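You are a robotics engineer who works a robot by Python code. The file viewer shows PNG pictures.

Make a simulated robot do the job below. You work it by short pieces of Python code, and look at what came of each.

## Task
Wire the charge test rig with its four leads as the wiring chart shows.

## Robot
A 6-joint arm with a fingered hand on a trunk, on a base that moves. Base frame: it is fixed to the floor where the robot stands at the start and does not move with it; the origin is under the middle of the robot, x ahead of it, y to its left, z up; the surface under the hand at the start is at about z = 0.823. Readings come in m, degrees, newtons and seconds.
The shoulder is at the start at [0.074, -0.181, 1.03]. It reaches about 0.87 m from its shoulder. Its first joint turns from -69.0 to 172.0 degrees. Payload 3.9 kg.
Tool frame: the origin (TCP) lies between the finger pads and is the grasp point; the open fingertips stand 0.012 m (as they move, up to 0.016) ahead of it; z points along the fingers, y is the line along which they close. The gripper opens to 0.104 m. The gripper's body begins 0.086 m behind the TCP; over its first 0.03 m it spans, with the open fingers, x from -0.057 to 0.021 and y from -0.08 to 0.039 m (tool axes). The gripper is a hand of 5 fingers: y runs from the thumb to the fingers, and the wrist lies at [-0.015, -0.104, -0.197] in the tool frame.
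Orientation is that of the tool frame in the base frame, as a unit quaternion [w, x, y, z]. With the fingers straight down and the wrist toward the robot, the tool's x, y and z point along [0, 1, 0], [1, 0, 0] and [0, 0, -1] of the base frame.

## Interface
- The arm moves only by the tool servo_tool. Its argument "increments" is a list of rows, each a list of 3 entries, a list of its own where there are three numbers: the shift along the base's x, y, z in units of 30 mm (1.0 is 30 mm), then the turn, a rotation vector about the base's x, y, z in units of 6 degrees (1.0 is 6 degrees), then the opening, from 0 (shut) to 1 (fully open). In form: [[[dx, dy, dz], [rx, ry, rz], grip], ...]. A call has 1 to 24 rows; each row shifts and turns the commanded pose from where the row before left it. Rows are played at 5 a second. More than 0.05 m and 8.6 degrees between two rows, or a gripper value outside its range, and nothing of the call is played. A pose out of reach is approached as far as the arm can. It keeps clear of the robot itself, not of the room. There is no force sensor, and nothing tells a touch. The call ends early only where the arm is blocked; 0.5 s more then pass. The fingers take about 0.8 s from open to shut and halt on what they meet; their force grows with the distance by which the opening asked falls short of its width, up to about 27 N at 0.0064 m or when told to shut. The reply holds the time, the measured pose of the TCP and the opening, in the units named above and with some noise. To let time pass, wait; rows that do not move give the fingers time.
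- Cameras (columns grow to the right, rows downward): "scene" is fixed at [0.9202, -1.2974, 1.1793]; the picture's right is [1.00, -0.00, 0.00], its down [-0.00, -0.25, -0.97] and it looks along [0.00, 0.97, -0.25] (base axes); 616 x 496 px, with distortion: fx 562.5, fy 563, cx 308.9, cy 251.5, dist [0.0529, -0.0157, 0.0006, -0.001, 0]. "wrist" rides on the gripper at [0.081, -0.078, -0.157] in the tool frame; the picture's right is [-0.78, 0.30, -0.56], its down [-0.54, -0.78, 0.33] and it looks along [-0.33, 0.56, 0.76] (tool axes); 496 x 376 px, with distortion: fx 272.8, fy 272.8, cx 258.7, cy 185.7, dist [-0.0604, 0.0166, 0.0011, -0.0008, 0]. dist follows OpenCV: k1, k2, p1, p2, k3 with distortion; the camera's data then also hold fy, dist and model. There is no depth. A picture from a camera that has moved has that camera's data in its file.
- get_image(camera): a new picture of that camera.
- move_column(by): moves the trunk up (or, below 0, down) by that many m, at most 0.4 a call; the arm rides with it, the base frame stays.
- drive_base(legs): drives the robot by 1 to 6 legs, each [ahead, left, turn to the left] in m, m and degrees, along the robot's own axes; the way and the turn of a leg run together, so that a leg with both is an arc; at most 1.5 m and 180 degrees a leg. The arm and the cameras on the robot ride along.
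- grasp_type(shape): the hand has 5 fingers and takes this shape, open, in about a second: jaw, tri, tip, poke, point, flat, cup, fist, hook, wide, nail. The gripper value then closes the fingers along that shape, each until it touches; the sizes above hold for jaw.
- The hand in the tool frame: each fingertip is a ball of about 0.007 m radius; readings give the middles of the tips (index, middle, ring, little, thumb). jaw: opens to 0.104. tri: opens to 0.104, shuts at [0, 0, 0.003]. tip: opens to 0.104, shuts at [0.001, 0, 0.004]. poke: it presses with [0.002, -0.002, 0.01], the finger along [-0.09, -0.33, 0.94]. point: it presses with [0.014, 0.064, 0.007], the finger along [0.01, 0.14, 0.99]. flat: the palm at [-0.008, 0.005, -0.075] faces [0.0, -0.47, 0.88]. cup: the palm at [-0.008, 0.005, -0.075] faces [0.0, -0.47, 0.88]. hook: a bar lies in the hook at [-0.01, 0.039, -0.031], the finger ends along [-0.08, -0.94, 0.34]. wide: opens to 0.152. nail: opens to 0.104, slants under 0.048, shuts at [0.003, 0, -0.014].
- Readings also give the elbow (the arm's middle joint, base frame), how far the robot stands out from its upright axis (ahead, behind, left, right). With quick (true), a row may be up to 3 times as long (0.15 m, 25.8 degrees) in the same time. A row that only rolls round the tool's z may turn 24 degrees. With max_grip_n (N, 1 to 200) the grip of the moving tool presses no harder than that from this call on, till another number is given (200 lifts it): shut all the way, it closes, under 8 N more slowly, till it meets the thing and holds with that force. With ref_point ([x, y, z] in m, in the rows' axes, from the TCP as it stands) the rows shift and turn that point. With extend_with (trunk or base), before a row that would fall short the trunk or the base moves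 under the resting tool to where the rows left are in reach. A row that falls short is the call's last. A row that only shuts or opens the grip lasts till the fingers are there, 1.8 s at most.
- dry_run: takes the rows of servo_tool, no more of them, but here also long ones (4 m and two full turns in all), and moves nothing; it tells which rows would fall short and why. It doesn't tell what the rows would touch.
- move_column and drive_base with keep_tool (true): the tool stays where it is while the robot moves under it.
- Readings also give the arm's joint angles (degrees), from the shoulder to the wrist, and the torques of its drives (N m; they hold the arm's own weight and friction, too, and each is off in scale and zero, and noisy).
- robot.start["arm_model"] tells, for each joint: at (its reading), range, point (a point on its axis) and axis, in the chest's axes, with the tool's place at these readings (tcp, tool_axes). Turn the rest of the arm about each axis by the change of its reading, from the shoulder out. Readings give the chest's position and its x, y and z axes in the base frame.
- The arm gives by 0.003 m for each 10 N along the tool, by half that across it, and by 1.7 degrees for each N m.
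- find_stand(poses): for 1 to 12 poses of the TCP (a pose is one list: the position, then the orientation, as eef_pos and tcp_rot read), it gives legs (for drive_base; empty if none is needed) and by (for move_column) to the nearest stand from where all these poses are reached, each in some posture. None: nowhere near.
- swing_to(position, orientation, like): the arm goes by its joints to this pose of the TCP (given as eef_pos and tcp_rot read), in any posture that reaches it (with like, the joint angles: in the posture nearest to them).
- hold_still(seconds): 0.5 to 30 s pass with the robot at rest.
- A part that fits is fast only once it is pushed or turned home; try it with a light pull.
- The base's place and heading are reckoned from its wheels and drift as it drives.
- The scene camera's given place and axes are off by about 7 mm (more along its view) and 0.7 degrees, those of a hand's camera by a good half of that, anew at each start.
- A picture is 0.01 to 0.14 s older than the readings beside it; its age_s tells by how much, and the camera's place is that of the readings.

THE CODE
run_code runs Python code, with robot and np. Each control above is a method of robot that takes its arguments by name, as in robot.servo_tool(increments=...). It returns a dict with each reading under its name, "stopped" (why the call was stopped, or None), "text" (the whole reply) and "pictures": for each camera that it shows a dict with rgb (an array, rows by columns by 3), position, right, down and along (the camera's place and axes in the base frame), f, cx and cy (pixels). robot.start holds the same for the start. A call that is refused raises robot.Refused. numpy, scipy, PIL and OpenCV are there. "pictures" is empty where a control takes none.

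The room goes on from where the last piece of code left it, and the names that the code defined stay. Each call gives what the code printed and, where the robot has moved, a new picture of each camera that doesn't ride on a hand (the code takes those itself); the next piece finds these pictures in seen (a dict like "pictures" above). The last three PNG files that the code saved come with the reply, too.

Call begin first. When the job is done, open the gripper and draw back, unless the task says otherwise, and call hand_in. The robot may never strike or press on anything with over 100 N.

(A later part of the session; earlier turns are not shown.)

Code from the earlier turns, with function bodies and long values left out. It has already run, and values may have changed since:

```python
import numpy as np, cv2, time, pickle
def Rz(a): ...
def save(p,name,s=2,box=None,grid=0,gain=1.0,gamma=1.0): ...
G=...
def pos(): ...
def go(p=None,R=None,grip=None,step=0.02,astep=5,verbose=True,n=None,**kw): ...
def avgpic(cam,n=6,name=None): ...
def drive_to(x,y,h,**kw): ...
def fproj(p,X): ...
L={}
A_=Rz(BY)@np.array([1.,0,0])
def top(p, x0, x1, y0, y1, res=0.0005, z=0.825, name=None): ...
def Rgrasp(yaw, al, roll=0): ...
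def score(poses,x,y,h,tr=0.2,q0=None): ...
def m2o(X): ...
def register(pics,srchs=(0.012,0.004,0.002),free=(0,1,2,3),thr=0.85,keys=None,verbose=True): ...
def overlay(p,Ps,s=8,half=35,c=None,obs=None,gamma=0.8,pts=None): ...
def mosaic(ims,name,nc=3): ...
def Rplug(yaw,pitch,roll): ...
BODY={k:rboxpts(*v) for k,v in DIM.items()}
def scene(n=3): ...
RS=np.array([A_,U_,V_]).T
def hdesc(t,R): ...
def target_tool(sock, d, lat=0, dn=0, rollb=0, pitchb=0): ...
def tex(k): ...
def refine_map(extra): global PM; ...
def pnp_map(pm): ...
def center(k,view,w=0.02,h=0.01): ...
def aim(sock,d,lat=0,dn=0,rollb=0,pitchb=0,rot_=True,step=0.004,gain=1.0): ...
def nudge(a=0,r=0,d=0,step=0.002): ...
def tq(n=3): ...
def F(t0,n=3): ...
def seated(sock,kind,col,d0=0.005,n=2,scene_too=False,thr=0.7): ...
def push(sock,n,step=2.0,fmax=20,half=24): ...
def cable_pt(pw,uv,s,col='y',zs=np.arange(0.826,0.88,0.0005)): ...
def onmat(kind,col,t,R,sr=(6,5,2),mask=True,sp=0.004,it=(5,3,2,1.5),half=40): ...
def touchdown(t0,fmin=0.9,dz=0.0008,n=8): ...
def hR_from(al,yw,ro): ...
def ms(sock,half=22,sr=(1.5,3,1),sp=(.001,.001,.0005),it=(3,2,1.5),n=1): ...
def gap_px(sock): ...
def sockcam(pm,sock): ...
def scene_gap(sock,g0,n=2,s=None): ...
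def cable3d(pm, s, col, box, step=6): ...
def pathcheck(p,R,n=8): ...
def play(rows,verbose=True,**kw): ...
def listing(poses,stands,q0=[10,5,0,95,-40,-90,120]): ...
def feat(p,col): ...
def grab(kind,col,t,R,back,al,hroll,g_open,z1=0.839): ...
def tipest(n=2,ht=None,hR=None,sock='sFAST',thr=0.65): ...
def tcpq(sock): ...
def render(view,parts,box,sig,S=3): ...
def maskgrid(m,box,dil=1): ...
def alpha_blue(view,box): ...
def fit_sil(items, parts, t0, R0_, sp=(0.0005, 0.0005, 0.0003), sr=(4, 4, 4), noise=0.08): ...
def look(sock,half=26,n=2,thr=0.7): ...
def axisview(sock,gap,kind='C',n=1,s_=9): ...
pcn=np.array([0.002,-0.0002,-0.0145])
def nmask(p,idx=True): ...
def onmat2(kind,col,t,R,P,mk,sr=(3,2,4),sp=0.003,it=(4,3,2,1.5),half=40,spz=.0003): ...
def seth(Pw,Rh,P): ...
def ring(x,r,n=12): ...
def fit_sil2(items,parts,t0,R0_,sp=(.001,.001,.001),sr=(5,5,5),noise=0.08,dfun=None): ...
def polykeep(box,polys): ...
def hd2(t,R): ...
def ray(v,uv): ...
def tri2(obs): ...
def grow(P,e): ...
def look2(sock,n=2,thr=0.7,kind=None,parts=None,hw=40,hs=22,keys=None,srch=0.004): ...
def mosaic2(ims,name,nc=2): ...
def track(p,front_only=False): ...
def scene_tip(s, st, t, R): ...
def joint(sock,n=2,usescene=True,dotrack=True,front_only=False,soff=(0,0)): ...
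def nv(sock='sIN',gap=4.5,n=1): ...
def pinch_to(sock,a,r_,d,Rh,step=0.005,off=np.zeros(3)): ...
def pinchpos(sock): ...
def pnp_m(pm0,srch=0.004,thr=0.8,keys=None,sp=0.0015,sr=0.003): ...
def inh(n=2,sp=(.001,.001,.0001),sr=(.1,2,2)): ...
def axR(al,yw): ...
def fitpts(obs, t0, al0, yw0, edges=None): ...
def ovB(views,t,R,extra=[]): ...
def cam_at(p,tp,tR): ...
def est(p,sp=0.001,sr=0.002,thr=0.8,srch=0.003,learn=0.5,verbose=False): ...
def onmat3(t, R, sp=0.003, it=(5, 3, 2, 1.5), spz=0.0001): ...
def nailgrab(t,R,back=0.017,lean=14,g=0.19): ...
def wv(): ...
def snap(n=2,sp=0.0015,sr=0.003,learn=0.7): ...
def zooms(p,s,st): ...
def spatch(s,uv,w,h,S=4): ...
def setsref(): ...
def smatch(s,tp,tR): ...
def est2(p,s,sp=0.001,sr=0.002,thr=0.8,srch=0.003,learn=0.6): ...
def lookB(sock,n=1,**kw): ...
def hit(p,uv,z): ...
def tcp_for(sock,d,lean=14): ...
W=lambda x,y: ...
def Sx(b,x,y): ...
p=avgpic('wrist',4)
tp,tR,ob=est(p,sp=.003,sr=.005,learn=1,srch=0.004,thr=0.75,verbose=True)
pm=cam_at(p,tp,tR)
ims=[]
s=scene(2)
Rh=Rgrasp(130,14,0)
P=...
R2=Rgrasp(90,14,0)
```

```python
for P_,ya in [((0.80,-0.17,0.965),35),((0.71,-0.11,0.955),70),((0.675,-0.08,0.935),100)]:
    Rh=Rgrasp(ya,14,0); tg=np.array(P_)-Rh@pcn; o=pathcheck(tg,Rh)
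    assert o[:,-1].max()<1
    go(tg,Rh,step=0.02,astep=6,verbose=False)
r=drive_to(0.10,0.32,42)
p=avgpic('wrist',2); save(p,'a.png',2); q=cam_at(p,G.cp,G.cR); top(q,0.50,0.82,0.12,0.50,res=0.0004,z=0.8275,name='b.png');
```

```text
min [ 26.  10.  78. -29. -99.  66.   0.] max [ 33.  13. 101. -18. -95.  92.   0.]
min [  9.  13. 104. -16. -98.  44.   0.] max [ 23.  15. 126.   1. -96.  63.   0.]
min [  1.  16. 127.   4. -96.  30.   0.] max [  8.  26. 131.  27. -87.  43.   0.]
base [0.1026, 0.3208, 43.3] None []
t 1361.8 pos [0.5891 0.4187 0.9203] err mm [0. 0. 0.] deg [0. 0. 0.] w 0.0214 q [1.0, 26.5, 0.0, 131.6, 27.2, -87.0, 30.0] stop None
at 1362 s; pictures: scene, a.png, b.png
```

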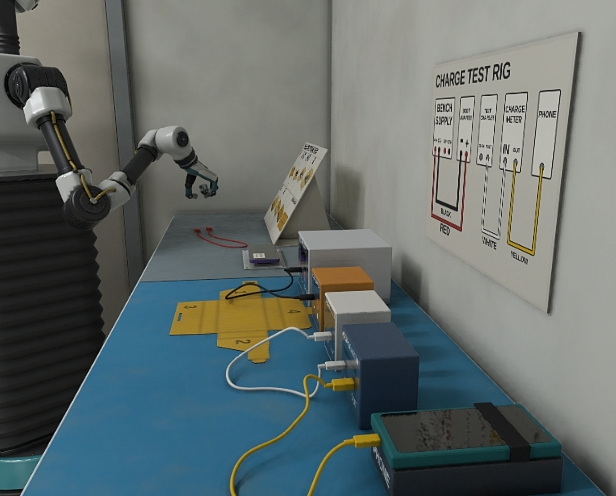

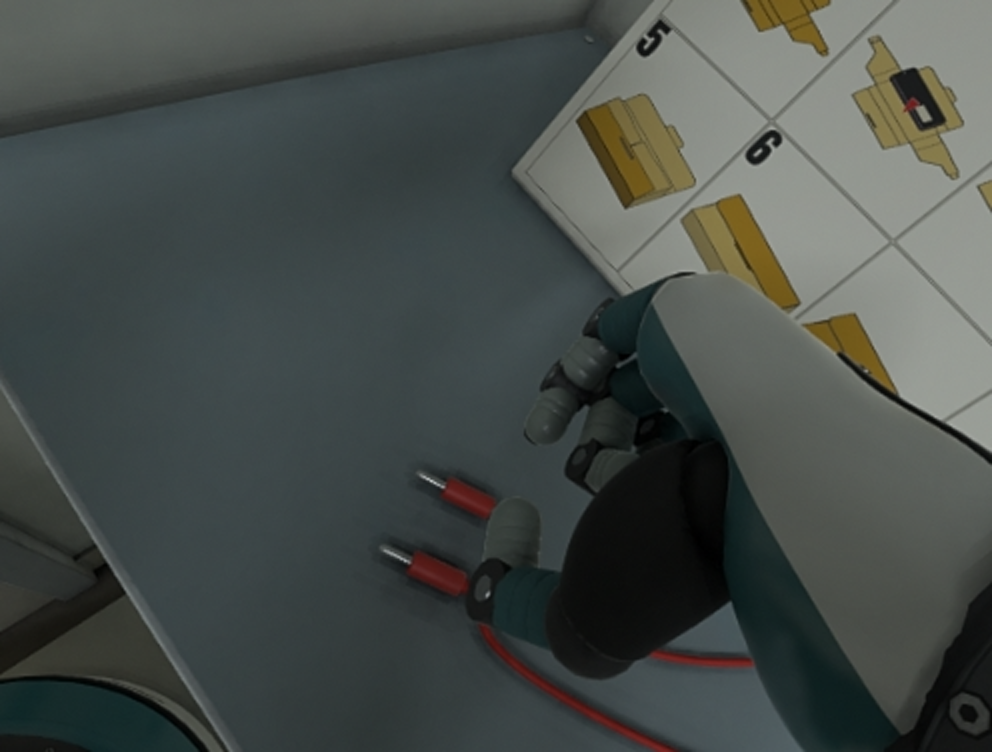

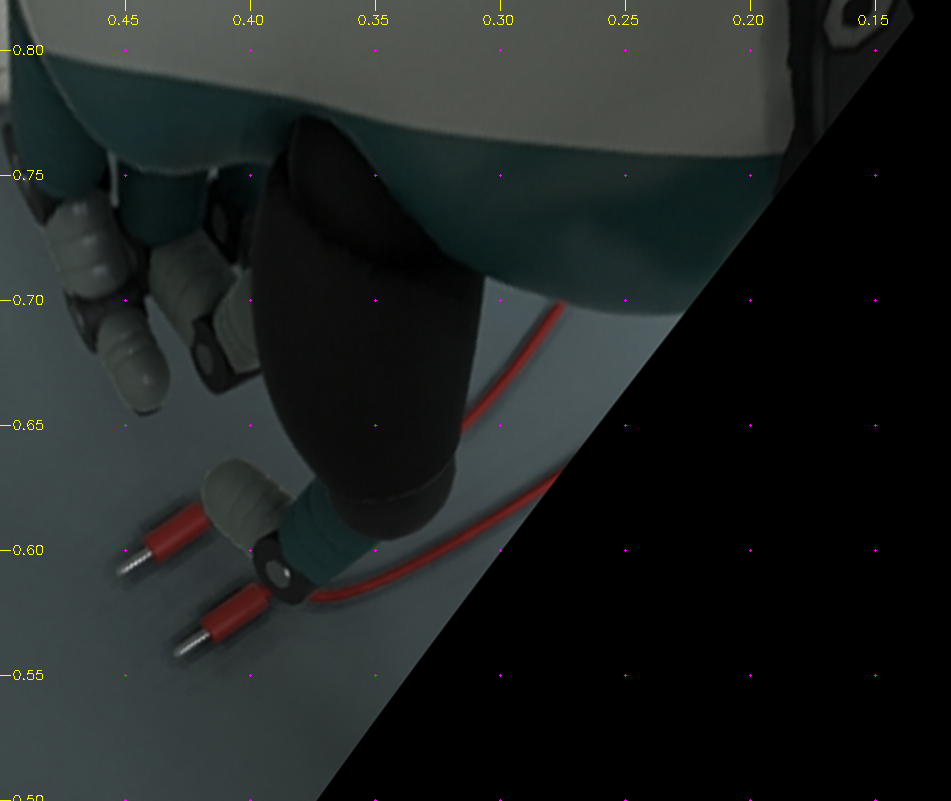

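```python
G.col='r'; t=np.array([0.5675,0.417,0.8278]); R=Rplug(125,0,0)
t,R,rel,im=onmat3(t,R)
t,R,ims=nailgrab(t,R); mosaic(ims,'c.png'); print(G.cp,G.cp+G.cR@pcn); save(avgpic('wrist',1),'a.png',2);
```

```text
plug [0.5677 0.417  0.8278] [125.3   0.    0. ] pinch rel (ahead,left,up) mm [-12.6 -18.3 107.1]
min [ -8.  22. 125.  21. -85.  26.   0.] max [ -0.  26. 130.  27. -73.  29.   0.]
plug [0.5694 0.4156 0.8278] [124.7   0.1   0. ] pinch rel (ahead,left,up) mm [-15.    0.4  28. ]
plug [0.5696 0.416  0.8278] [125.    0.1   0. ] pinch rel (ahead,left,up) mm [-17.3   0.6  11. ]
z cmd 0.8200 read 0.8225 [-0.7 -0.5 -0.6]
z cmd 0.8192 read 0.8225 [-0.6 -0.7 -0.6]
z cmd 0.8184 read 0.8214 [-1.  -0.4 -2.3]
plug [0.5675 0.4152 0.8278] [127.4   0.2   0. ] pinch rel (ahead,left,up) mm [-17.6  -1.5   5.1]
[0.5787 0.4035 0.8184] [0.5794 0.4021 0.8329]
at 1370 s; pictures: scene, c.png, a.png
```

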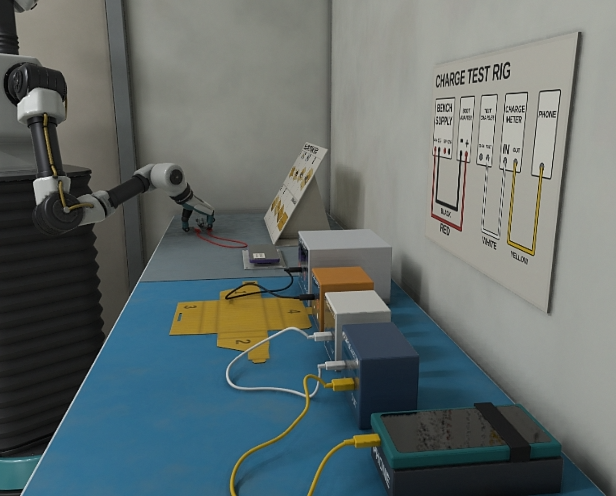

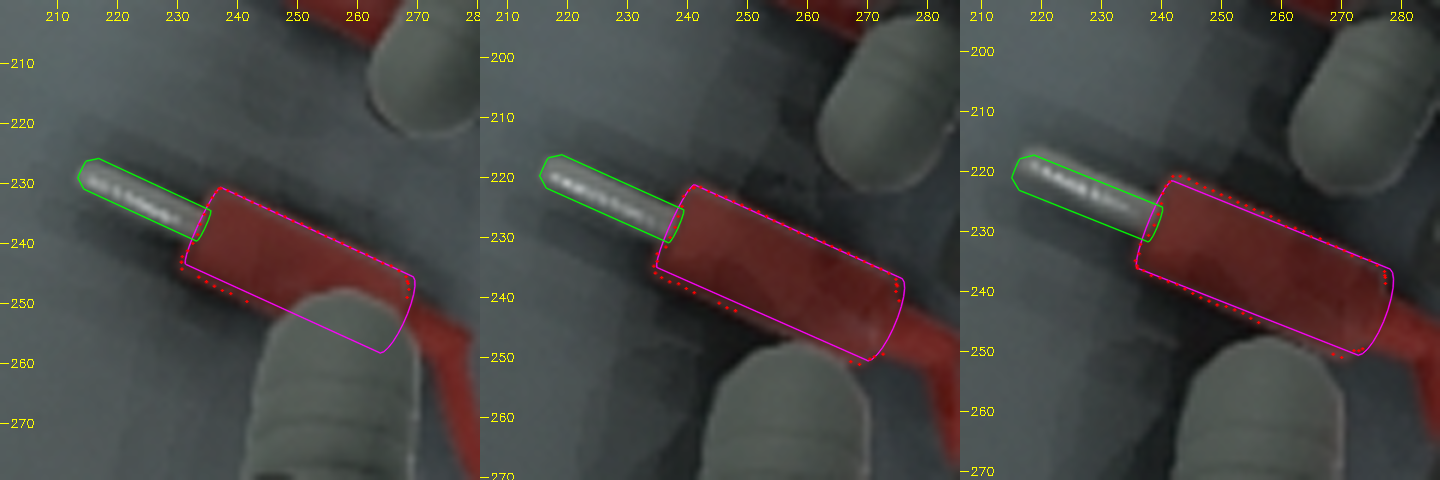

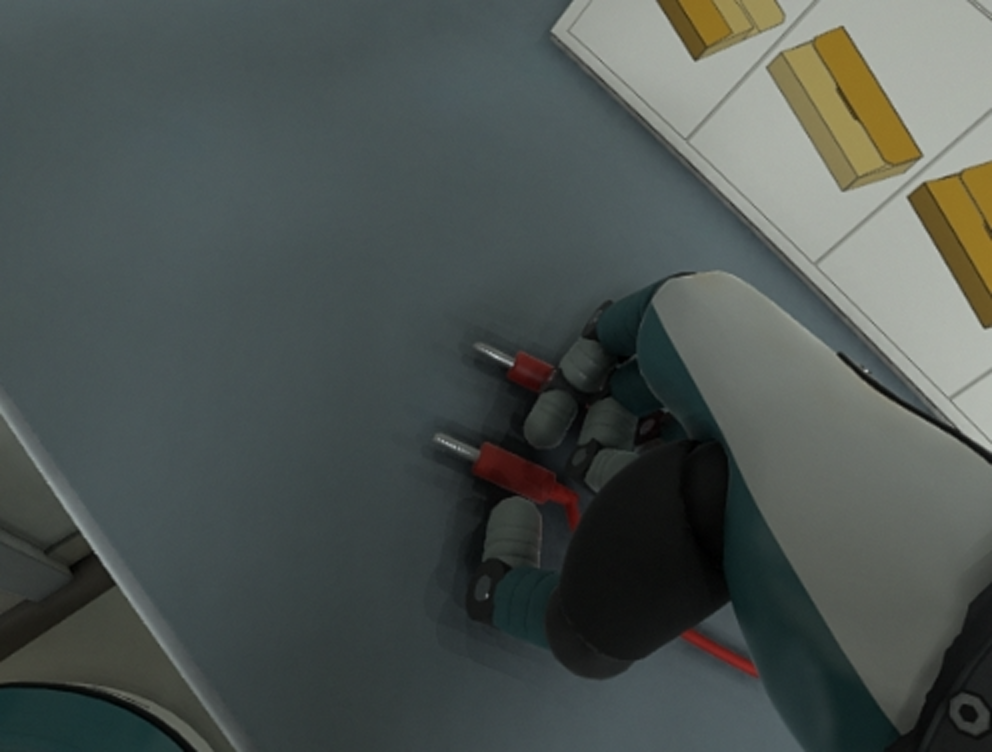

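```python
lf=Rz(125)@np.array([0,1.,0])
go(G.cp+[0,0,0.006],step=0.003,verbose=False); go(G.cp+lf*0.0075,step=0.003,verbose=False); t0=tq(2)
go(G.cp+[0,0,-0.003],step=0.003,verbose=False)
ok=touchdown(t0,n=9,fmin=1.2); i0=wv()
go(G.cp+[0,0,0.002],verbose=False)
go(G.cp+lf*0.015,step=0.002,verbose=False); i1=wv(); print(F(t0),pos(),G.cp)
mosaic([i0,i1],'c.png'); save(avgpic('wrist',1),'a.png',2);
```

```text
z cmd 0.8206 read 0.8206 [0. 0. 0.]
z cmd 0.8198 read 0.8206 [ 0.1 -0.  -0.1]
z cmd 0.8190 read 0.8189 [ 0.3 -0.2  0.2]
z cmd 0.8182 read 0.8191 [-0.1 -0.  -0.3]
z cmd 0.8174 read 0.8191 [ 0.9 -0.2 -0.3]
z cmd 0.8166 read 0.8163 [0.1 0.  0.2]
z cmd 0.8158 read 0.8162 [-0.1  0.  -0.2]
z cmd 0.8150 read 0.8162 [ 0.9 -0.1 -0.9]
z cmd 0.8142 read 0.8167 [-0.3 -0.3 -2.9]
[  3.1  17.  -13.3   3.1 -18.4 -15.1] 0.02
[  3.2  18.  -14.    1.4 -18.5 -14.9] 0.0206
[ 0.2 -0.3  0. ] [0.5595 0.391  0.8166] [0.5602 0.3906 0.8162]
at 1387 s; pictures: scene, c.png, a.png
```

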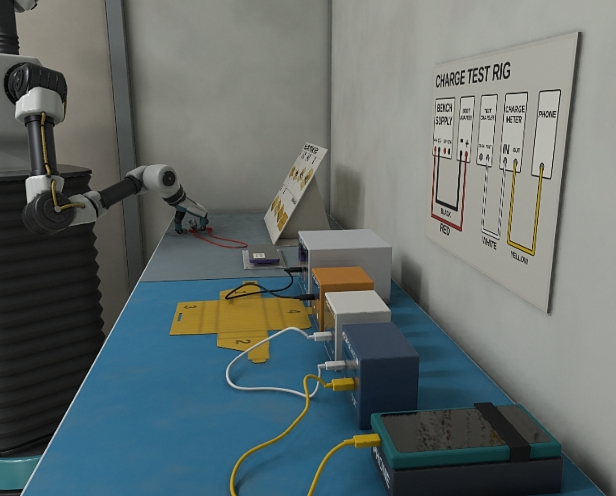

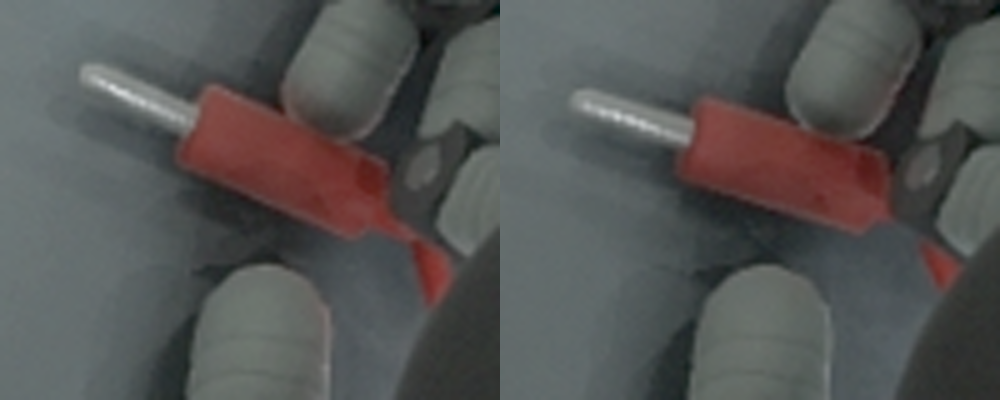

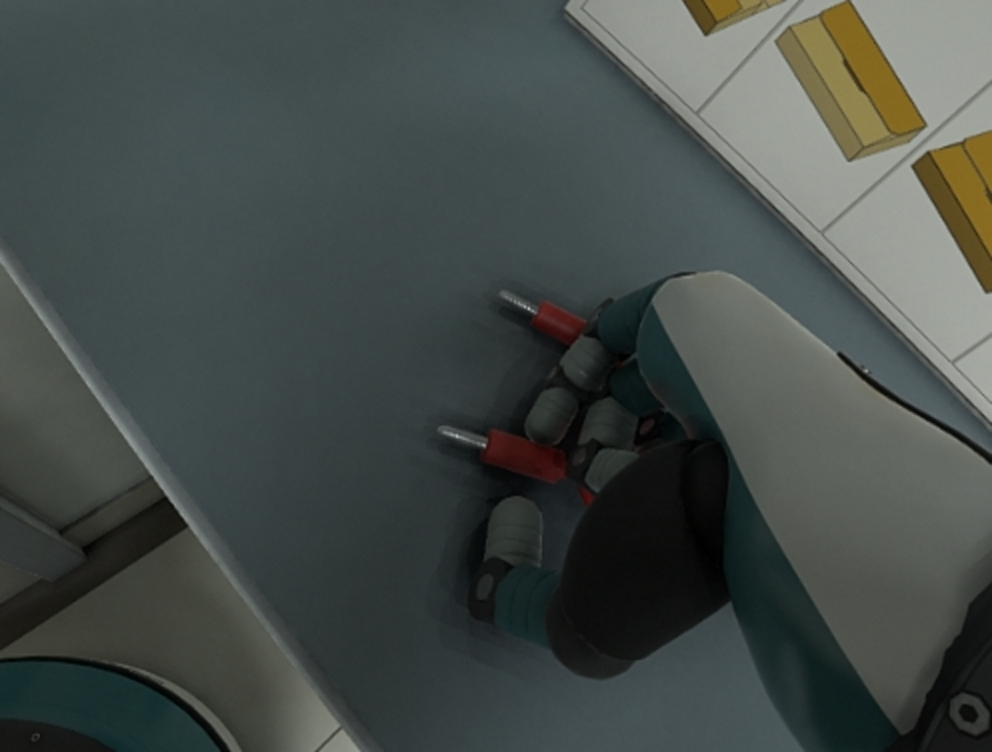

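```python
go(G.cp-lf*0.003,step=0.002,verbose=False); go(G.cp+[0,0,0.022],step=0.006,verbose=False)
p=avgpic('wrist',2); q=cam_at(p,G.cp,G.cR); top(q,0.52,0.62,0.36,0.46,res=0.0002,z=0.8285,name='b.png');
t=np.array([0.5602,0.3906,0.8285])+Rz(125)@np.array([0.016,-0.004,0]); R=Rplug(134,0,0)
t,R,rel,im=onmat3(t,R,it=(7,5,3,2,1.5)); mosaic([im],'c.png')
```

```text
plug [0.554  0.4044 0.8285] [132.7   0.    0. ] pinch rel (ahead,left,up) mm [-16.3   2.2  24.2]
at 1389 s; pictures: scene, b.png, c.png
```

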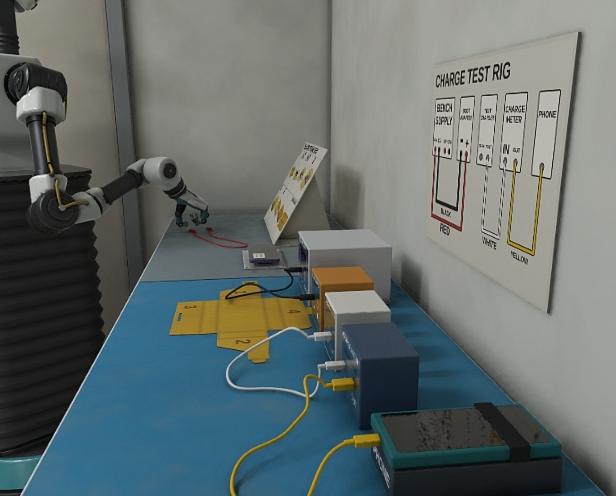

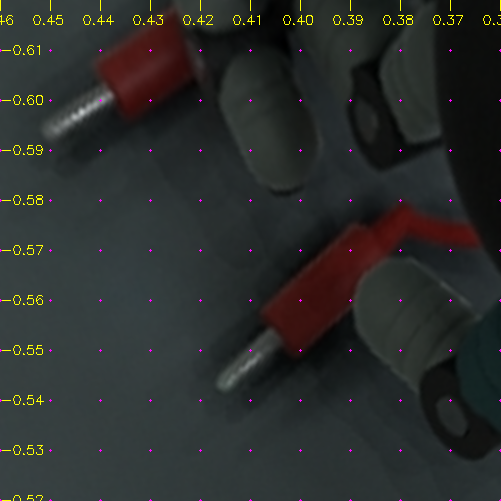

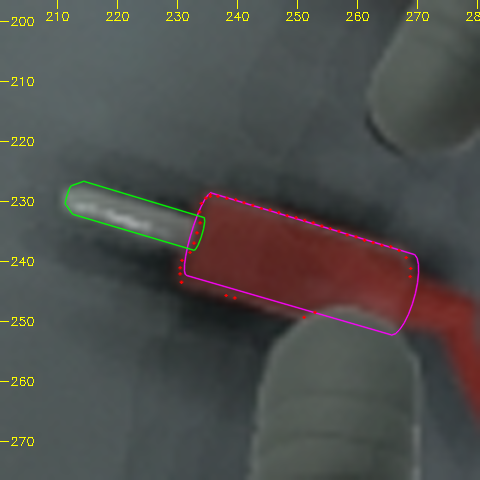

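```python
t,R,ims=nailgrab(t,R,back=0.0165); mosaic(ims,'c.png'); print(G.cp,G.cp+G.cR@pcn,G.r['joint angles'])
```

```text
min [-12.  23. 126.  21. -72.  22.   0.] max [-11.  28. 127.  29. -70.  27.   0.]
plug [0.5527 0.4049 0.8285] [133.9   0.1   0. ] pinch rel (ahead,left,up) mm [-17.8  -0.2  28. ]
plug [0.5531 0.4046 0.8285] [133.8   0.1   0. ] pinch rel (ahead,left,up) mm [-16.1   0.   11. ]
z cmd 0.8207 read 0.8201 [ 0.  -0.1  0.1]
z cmd 0.8199 read 0.8197 [ 0.5 -0.7  0.7]
z cmd 0.8191 read 0.8190 [ 0.1 -0.1  0.3]
z cmd 0.8183 read 0.8190 [ 0.1 -0.   0.1]
z cmd 0.8175 read 0.8188 [-0.4  0.8 -0.6]
z cmd 0.8167 read 0.8186 [ 0.1  0.  -0.1]
z cmd 0.8159 read 0.8165 [ 0.   0.1 -0.3]
z cmd 0.8151 read 0.8165 [ 0.2 -0.1  0.2]
z cmd 0.8143 read 0.8148 [-0.3  0.2 -1.1]
z cmd 0.8135 read 0.8146 [ 0.7  0.4 -1.6]
plug [0.5524 0.4042 0.8285] [133.7   0.2   0. ] pinch rel (ahead,left,up) mm [-16.6  -0.8  -0.6]
[0.5635 0.394  0.8135] [0.5645 0.3927 0.828 ] [-12.3, 25.1, 0.0, 123.8, 28.1, -67.4, 18.2]
at 1402 s; pictures: scene, c.png
```

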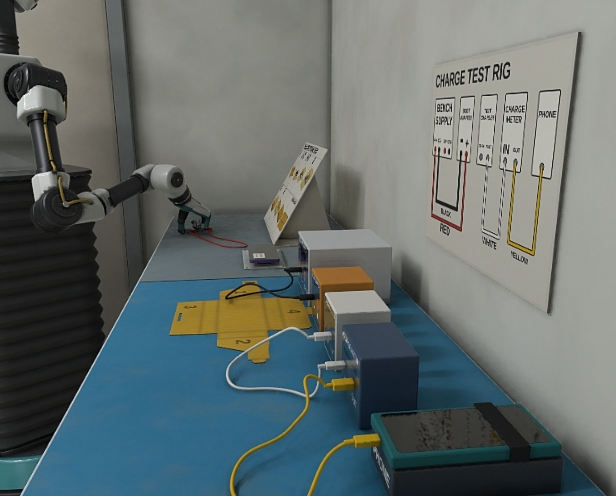

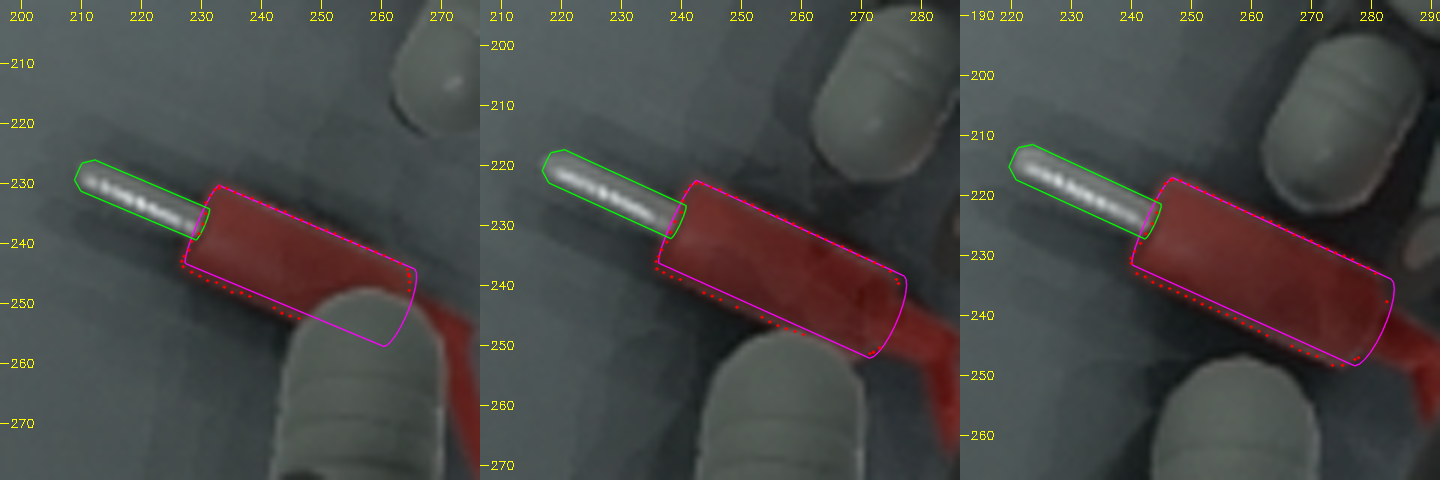

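```python
go(G.cp+[0,0,0.001],verbose=False)
go(grip=0,max_grip_n=5,n=3,verbose=False); i0=wv()
go(G.cp+[0,0,0.012],step=0.004,verbose=False); i1=wv()
go(grip=0,max_grip_n=13,n=3,verbose=False); i2=wv()
mosaic([i0,i1,i2],'c.png')
```

```text
[  3.8   9.1 -14.    3.2 -13.  -16.7] 0.0065
[  3.8   9.1 -14.    1.9 -14.  -16.2] 0.0063
[  4.4   8.  -13.2   3.  -11.6 -15. ] 0.0044
at 1406 s; pictures: scene, c.png
```

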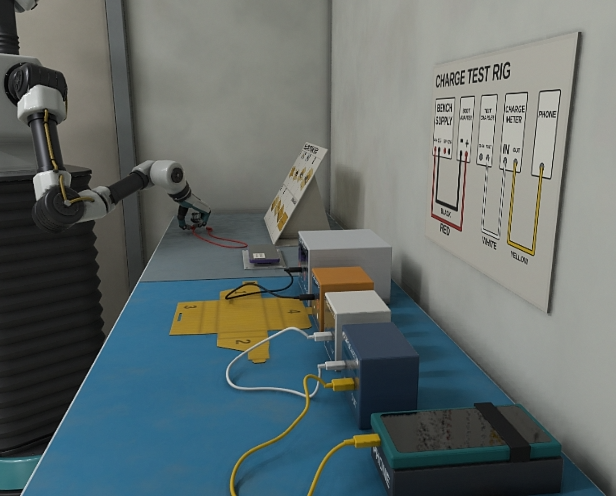

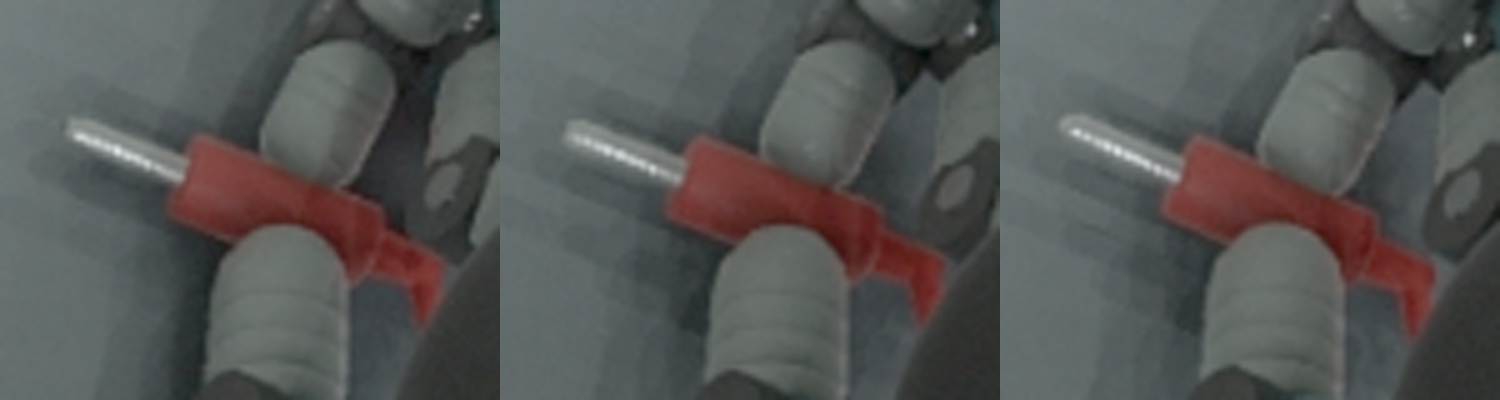

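```python
go(grip=0,max_grip_n=16,n=2,verbose=False)
go(G.cp+[0,0,0.04],step=0.008,verbose=False)
Rh=Rgrasp(95,14,0); tg=np.array([0.605,0.365,0.905])-Rh@pcn; o=pathcheck(tg,Rh)
assert o[:,-1].max()<1
go(tg,Rh,step=0.01,astep=4)
i0=wv()
r=drive_to(0.145,0.16,33); i1=wv(); mosaic([i0,i1],'c.png')
s=scene(1); save(s,'a.png',5,[140,170,340,370],gamma=.8);
```

```text
min [-11.  19. 130.   1. -86.  29.   0.] max [ -6.  31. 131.  28. -73.  52.   0.]
t 1410.0 pos [0.6045 0.3664 0.8929] err mm [-0.6 -0.2  2.5] deg [ 0.3 -0.1 -0.3] w 0.0048 q [-6.0, 19.1, 0.0, 131.1, 0.8, -87.1, 52.2] stop None
[  3.6   8.2 -13.8   3.  -11.6 -15. ] 0.0048
base [0.1372, 0.1632, 32.5] None []
t 1412.8 pos [0.6429 0.1189 0.8924] err mm [0. 0. 0.] deg [0. 0. 0.] w 0.0048 q [-6.0, 19.0, 0.0, 131.0, 0.7, -87.1, 52.1] stop None
[  3.6   8.2 -13.8   3.  -11.6 -15. ] 0.0048
at 1413 s; pictures: scene, c.png, a.png
```

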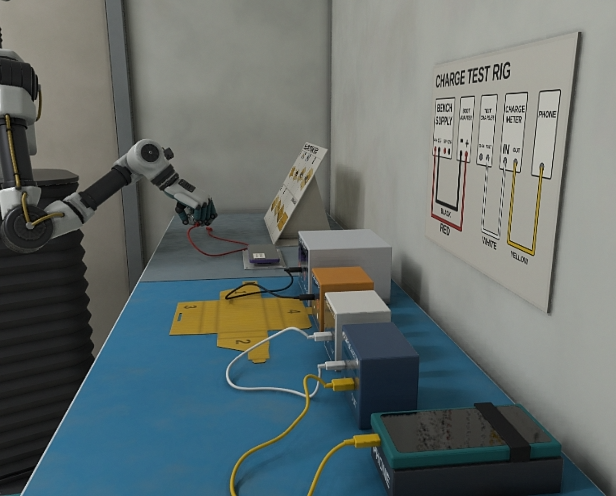

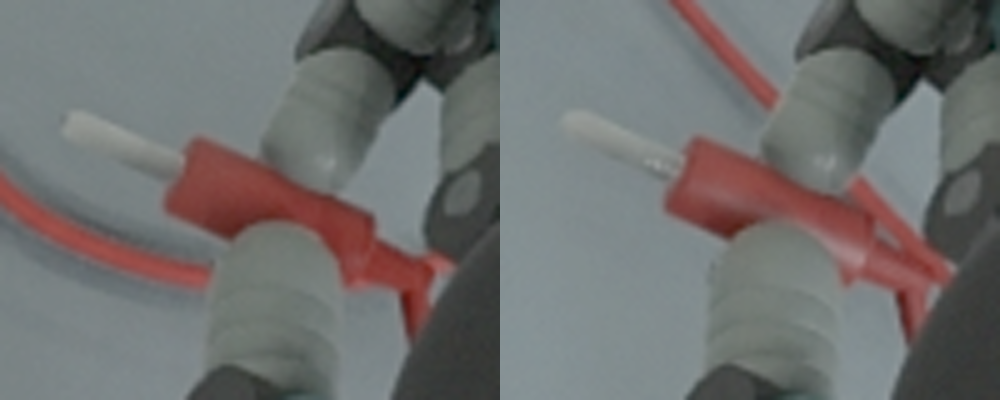

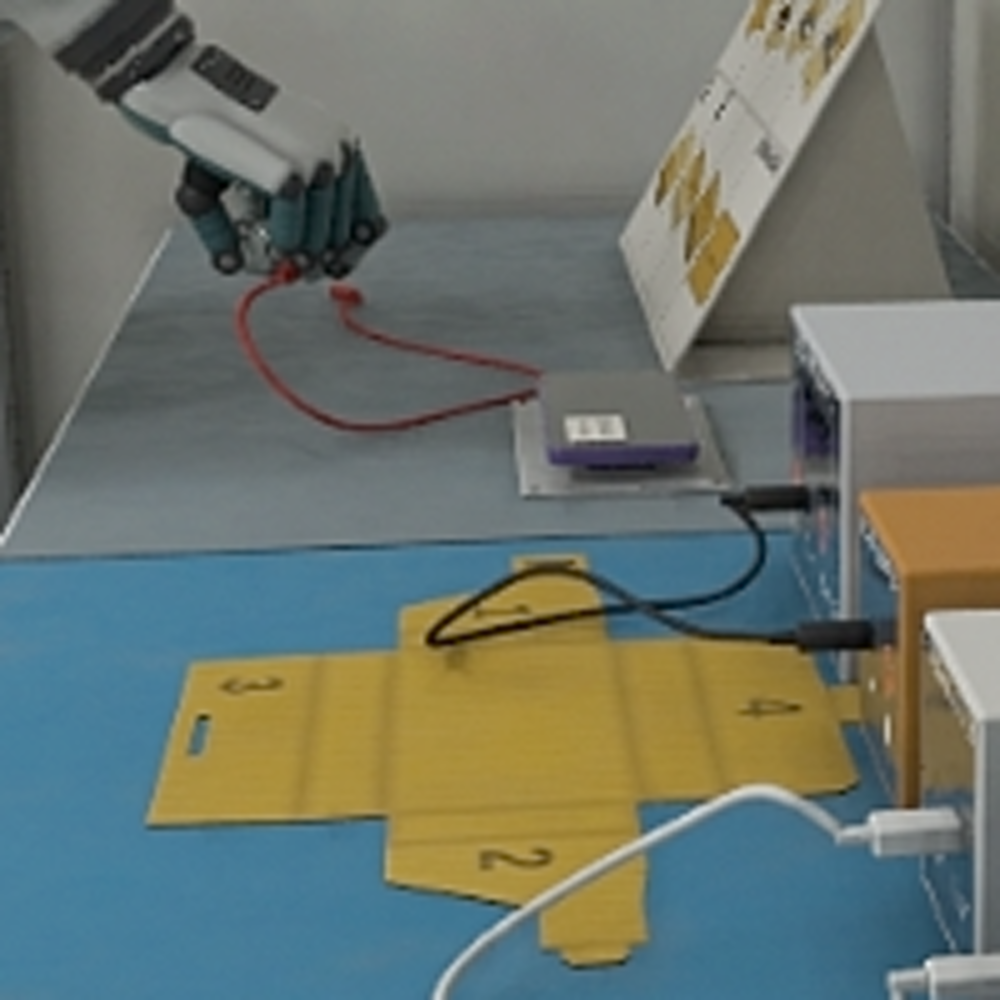

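```python
Rh=Rgrasp(65,14,0); tg=np.array([0.635,0.085,0.905])-Rh@pcn; o=pathcheck(tg,Rh)
assert o[:,-1].max()<1
go(tg,Rh,step=0.01,astep=4)
r=drive_to(0.16,0.0,24); i1=wv(); mosaic([i1],'c.png')
s=scene(1); save(s,'a.png',5,[140,170,340,370],gamma=.8);
```

```text
min [ -7.  15. 130. -12. -93.  54.   0.] max [ -6.  19. 131.  -0. -87.  65.   0.]
t 1414.4 pos [0.6351 0.0876 0.8914] err mm [-0.7  1.3  1. ] deg [ 0.  -0.2  0.4] w 0.0048 q [-6.8, 14.1, 0.0, 131.0, -13.0, -92.9, 63.9] stop None
base [0.163, 0.0068, 23.9] None []
t 1417.0 pos [ 0.6395 -0.1456  0.8915] err mm [0. 0. 0.] deg [0. 0. 0.] w 0.0048 q [-6.7, 13.6, 0.0, 130.8, -13.6, -93.1, 63.9] stop None
[  3.6   8.2 -13.8   3.  -11.6 -15. ] 0.0048
at 1417 s; pictures: scene, c.png, a.png
```

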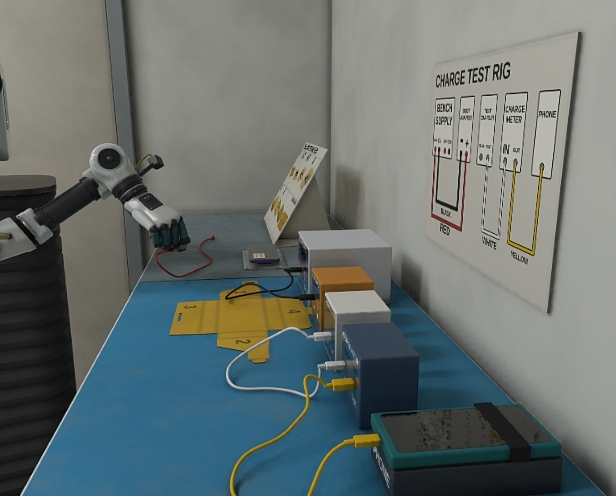

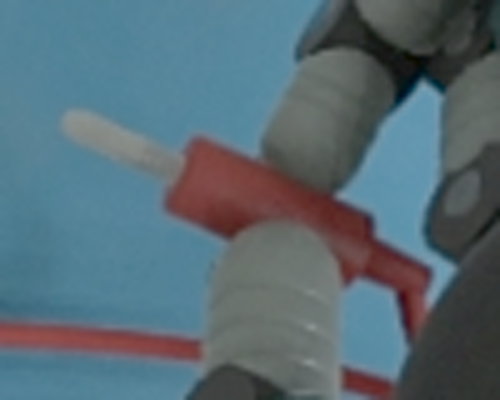

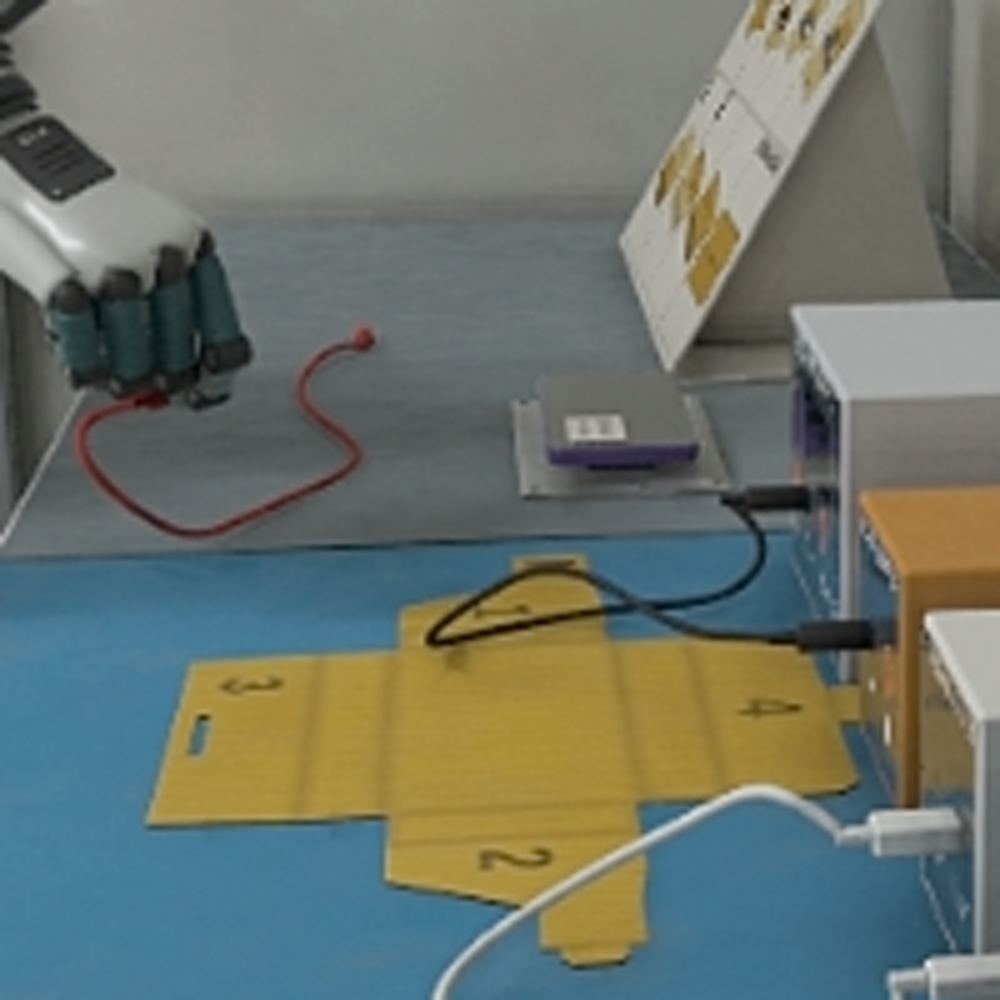

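```python
listing([tcp_for('bP',-0.055),tcp_for('bP',0.02)],[(-0.125,16),(-0.15,16),(-0.17,16)])
r=drive_to(0.218,-0.15,16); i1=wv(); mosaic([i1],'c.png')
s=scene(1); save(s,'a.png',5,[140,170,340,370],gamma=.8); p=avgpic('wrist',2); save(p,'b.png',2);
T=register([p],srchs=(0.025,0.006,0.003),thr=0.8)
```

```text
0.218 -0.125 16 [[30, 13, 0, 72, -26, -90, 96], [48, 12, 0, 42, -30, -78, 100]]
0.221 -0.15 16 [[31, 10, 0, 72, -29, -91, 96], [48, 9, 0, 43, -32, -79, 101]]
0.224 -0.17 16 [[31, 8, 0, 72, -31, -92, 97], [47, 7, 0, 43, -33, -80, 102]]
base [0.21, -0.1502, 15.9] None []
t 1419.5 pos [ 0.6673 -0.3633  0.8916] err mm [0. 0. 0.] deg [0. 0. 0.] w 0.0048 q [-6.6, 13.6, 0.0, 130.9, -13.6, -93.1, 63.9] stop None
[  3.6   8.2 -13.8   3.  -11.6 -15. ] 0.0048
[['sSLOW', 'tSLOW', 'tFAST', 'tIN', 'bP', 'tbM', 'tbP', 's12M', 't12M', 't12P', 'k1', 'c4', 'tab4']] dx mm [ 4.2511  8.357  -0.7811] yaw 0.08506051444263074 rms px 0.1440404146980767
[['sSLOW', 'tSLOW', 'tFAST', 'tIN', 'bP', 'tbM', 'tbP', 's12M', 't12M', 'k1', 'c4', 'tab4']] dx mm [ 0.0626 -0.0301 -0.0359] yaw -0.02461848054711517 rms px 0.14499525702218727
[['sSLOW', 'tSLOW', 'tFAST', 'tIN', 'bP', 'tbM', 'tbP', 's12M', 't12M', 'k1', 'c4', 'tab4']] dx mm [ 0.001  -0.0003 -0.0014] yaw -0.0006012612770742339 rms px 0.14479577489209627
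at 1419 s; pictures: scene, c.png, a.png, b.png
```

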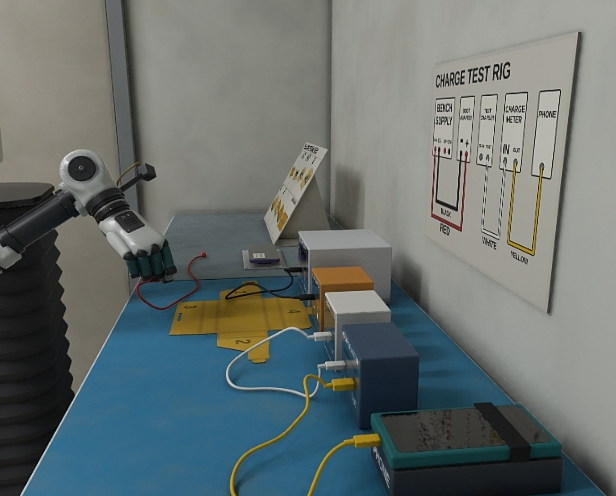

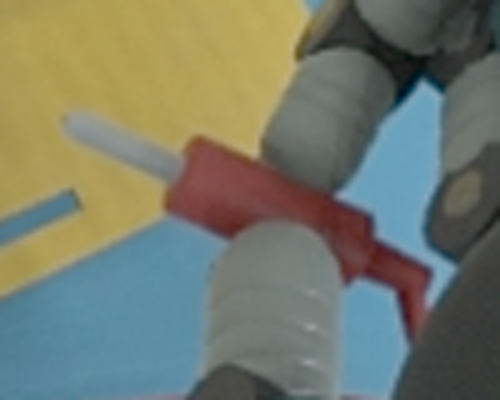

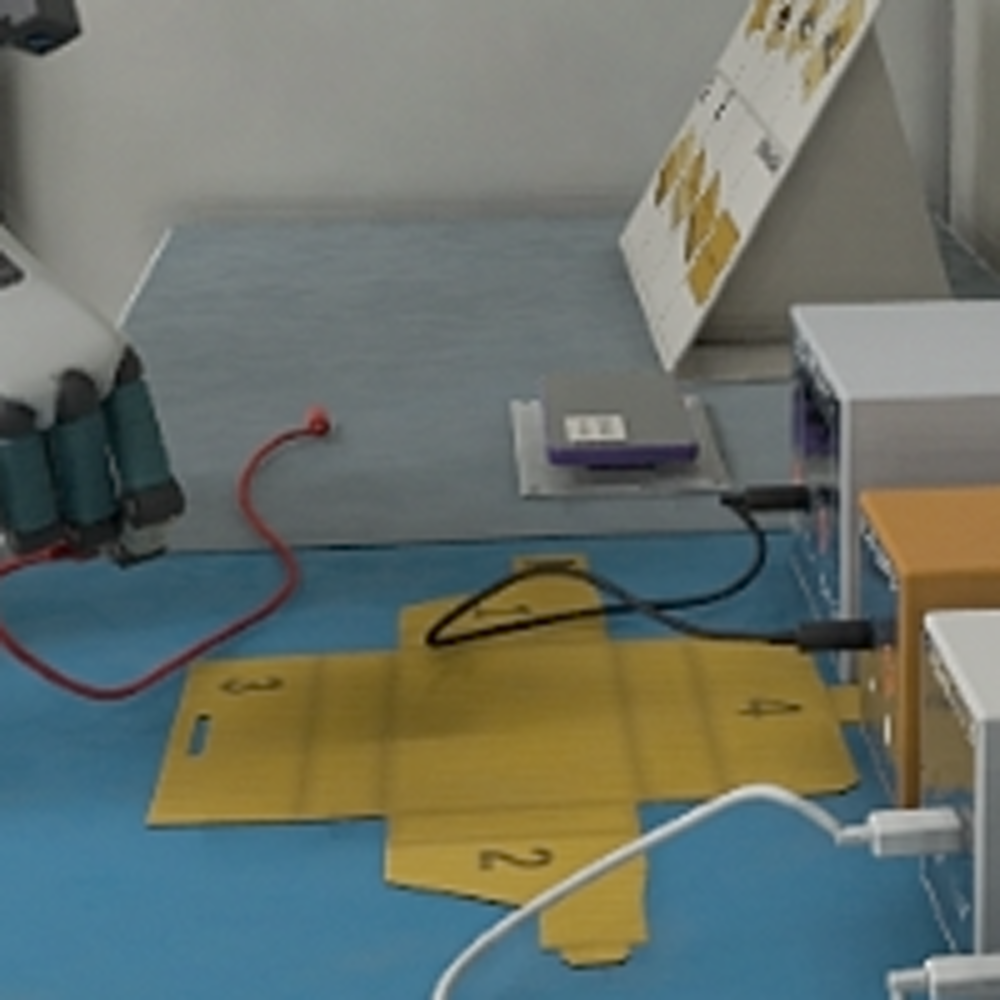

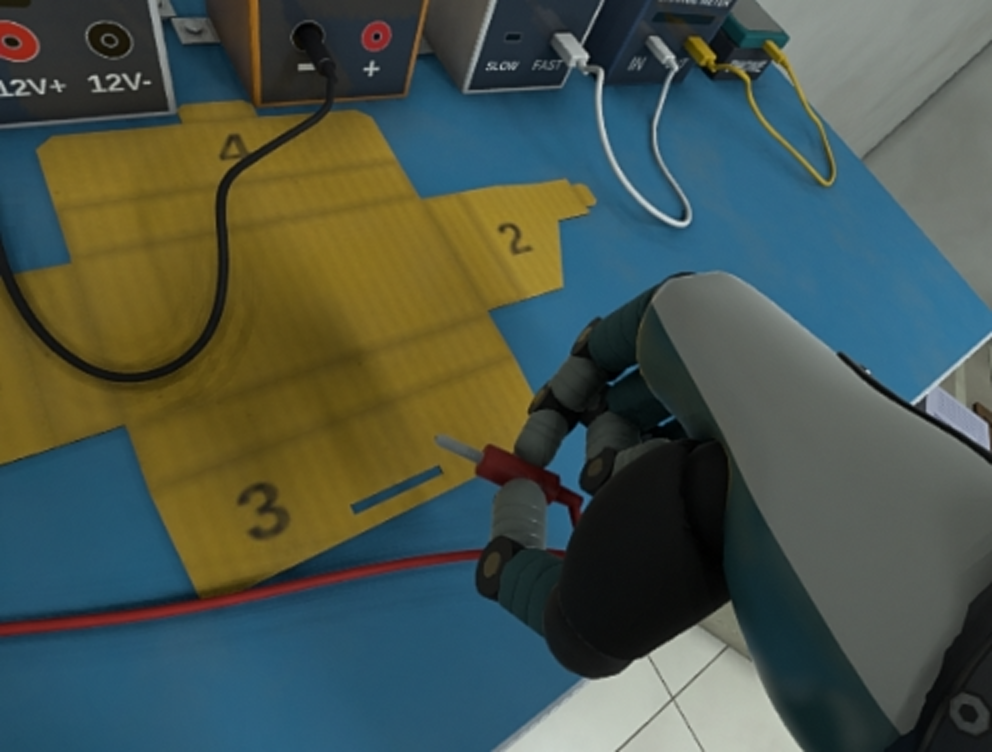

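```python
G.ht=np.array([16.5,-3.1,-7.3])*1e-3; G.hR=axR(13,-2.5)
Rh=Rgrasp(35,14,0); tg=m2o(np.array([0.75,-0.405,0.90]))-Rh@pcn; o=pathcheck(tg,Rh)
assert o[:,-1].max()<1
go(tg,Rh,step=0.01,astep=4)
tt,Rt=target_tool('bP',-0.05,0,-0.005,rollb=12); tg=m2o(tt); Rg=G.T[0]@Rt; o=pathcheck(tg,Rg)
assert o[:,-1].max()<1
go(tg,Rg,step=0.008,astep=3)
p=avgpic('wrist',2); T=register([p],srchs=(0.006,0.003),thr=0.8)
G.off=np.zeros(6); est(p,sp=.004,sr=.008,learn=1,srch=0.005,verbose=True); print(G.off*1e3)
p,s,pt,st=snap(); zooms(p,s,st); save(p,'c.png',2);
```

```text
min [ -5.  15. 111. -13. -93.  66.   0.] max [  7.  20. 128. -12. -93.  75.   0.]
t 1421.9 pos [ 0.752  -0.4082  0.8836] err mm [-0.1 -0.7 -0.8] deg [ 0.1  0.2 -0. ] w 0.0048 q [6.9, 19.5, 0.0, 112.1, -12.0, -93.8, 74.8] stop None
min [ 11.  15.  70. -14. -96.  77.   0.] max [ 35.  19. 107. -13. -94.  96.   0.]
t 1425.7 pos [ 0.8616 -0.4101  0.8609] err mm [ 0.7  0.2 -0.6] deg [ 0.1 -0.1 -0.1] w 0.0048 q [34.6, 15.2, 0.0, 71.9, -13.4, -96.1, 96.4] stop None
[['tSLOW', 'bP', 'tbP', 'tBOOT', 'tADA', 'tPTER', 'c4']] dx mm [-1.6432 -1.1678  1.3742] yaw 0.1927172955673239 rms px 0.14824459318192332
[['tSLOW', 'bP', 'tbP', 'tBOOT', 'tADA', 'tPTER', 'c4']] dx mm [ 0.0102  0.0023 -0.0068] yaw -0.011681054352435676 rms px 0.14857565588207447
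[('tSLOW', 0.2), ('bP', 0.4), ('tbP', 0.6), ('tBOOT', 0.3), ('tADA', 0.2), ('tPTER', 0.5), ('d4', 0.2), ('c4', 0.1)]
[ 0.5426 -2.8188 -0.0594 -0.3426 -1.4153  0.6421]
off [ 0.5 -2.8  0.  -0.7 -1.7  0.7] ['tSLOW', 'bP', 'tbP', 'tBOOT', 'tADA', 'tPTER', 'd4', 'c4'] [  3.6   8.2 -13.8   3.  -11.6 -15. ]
scene box [np.int64(251), np.int64(293), np.int64(297), np.int64(317)]
at 1426 s; pictures: scene, a.png, b.png, c.png
```

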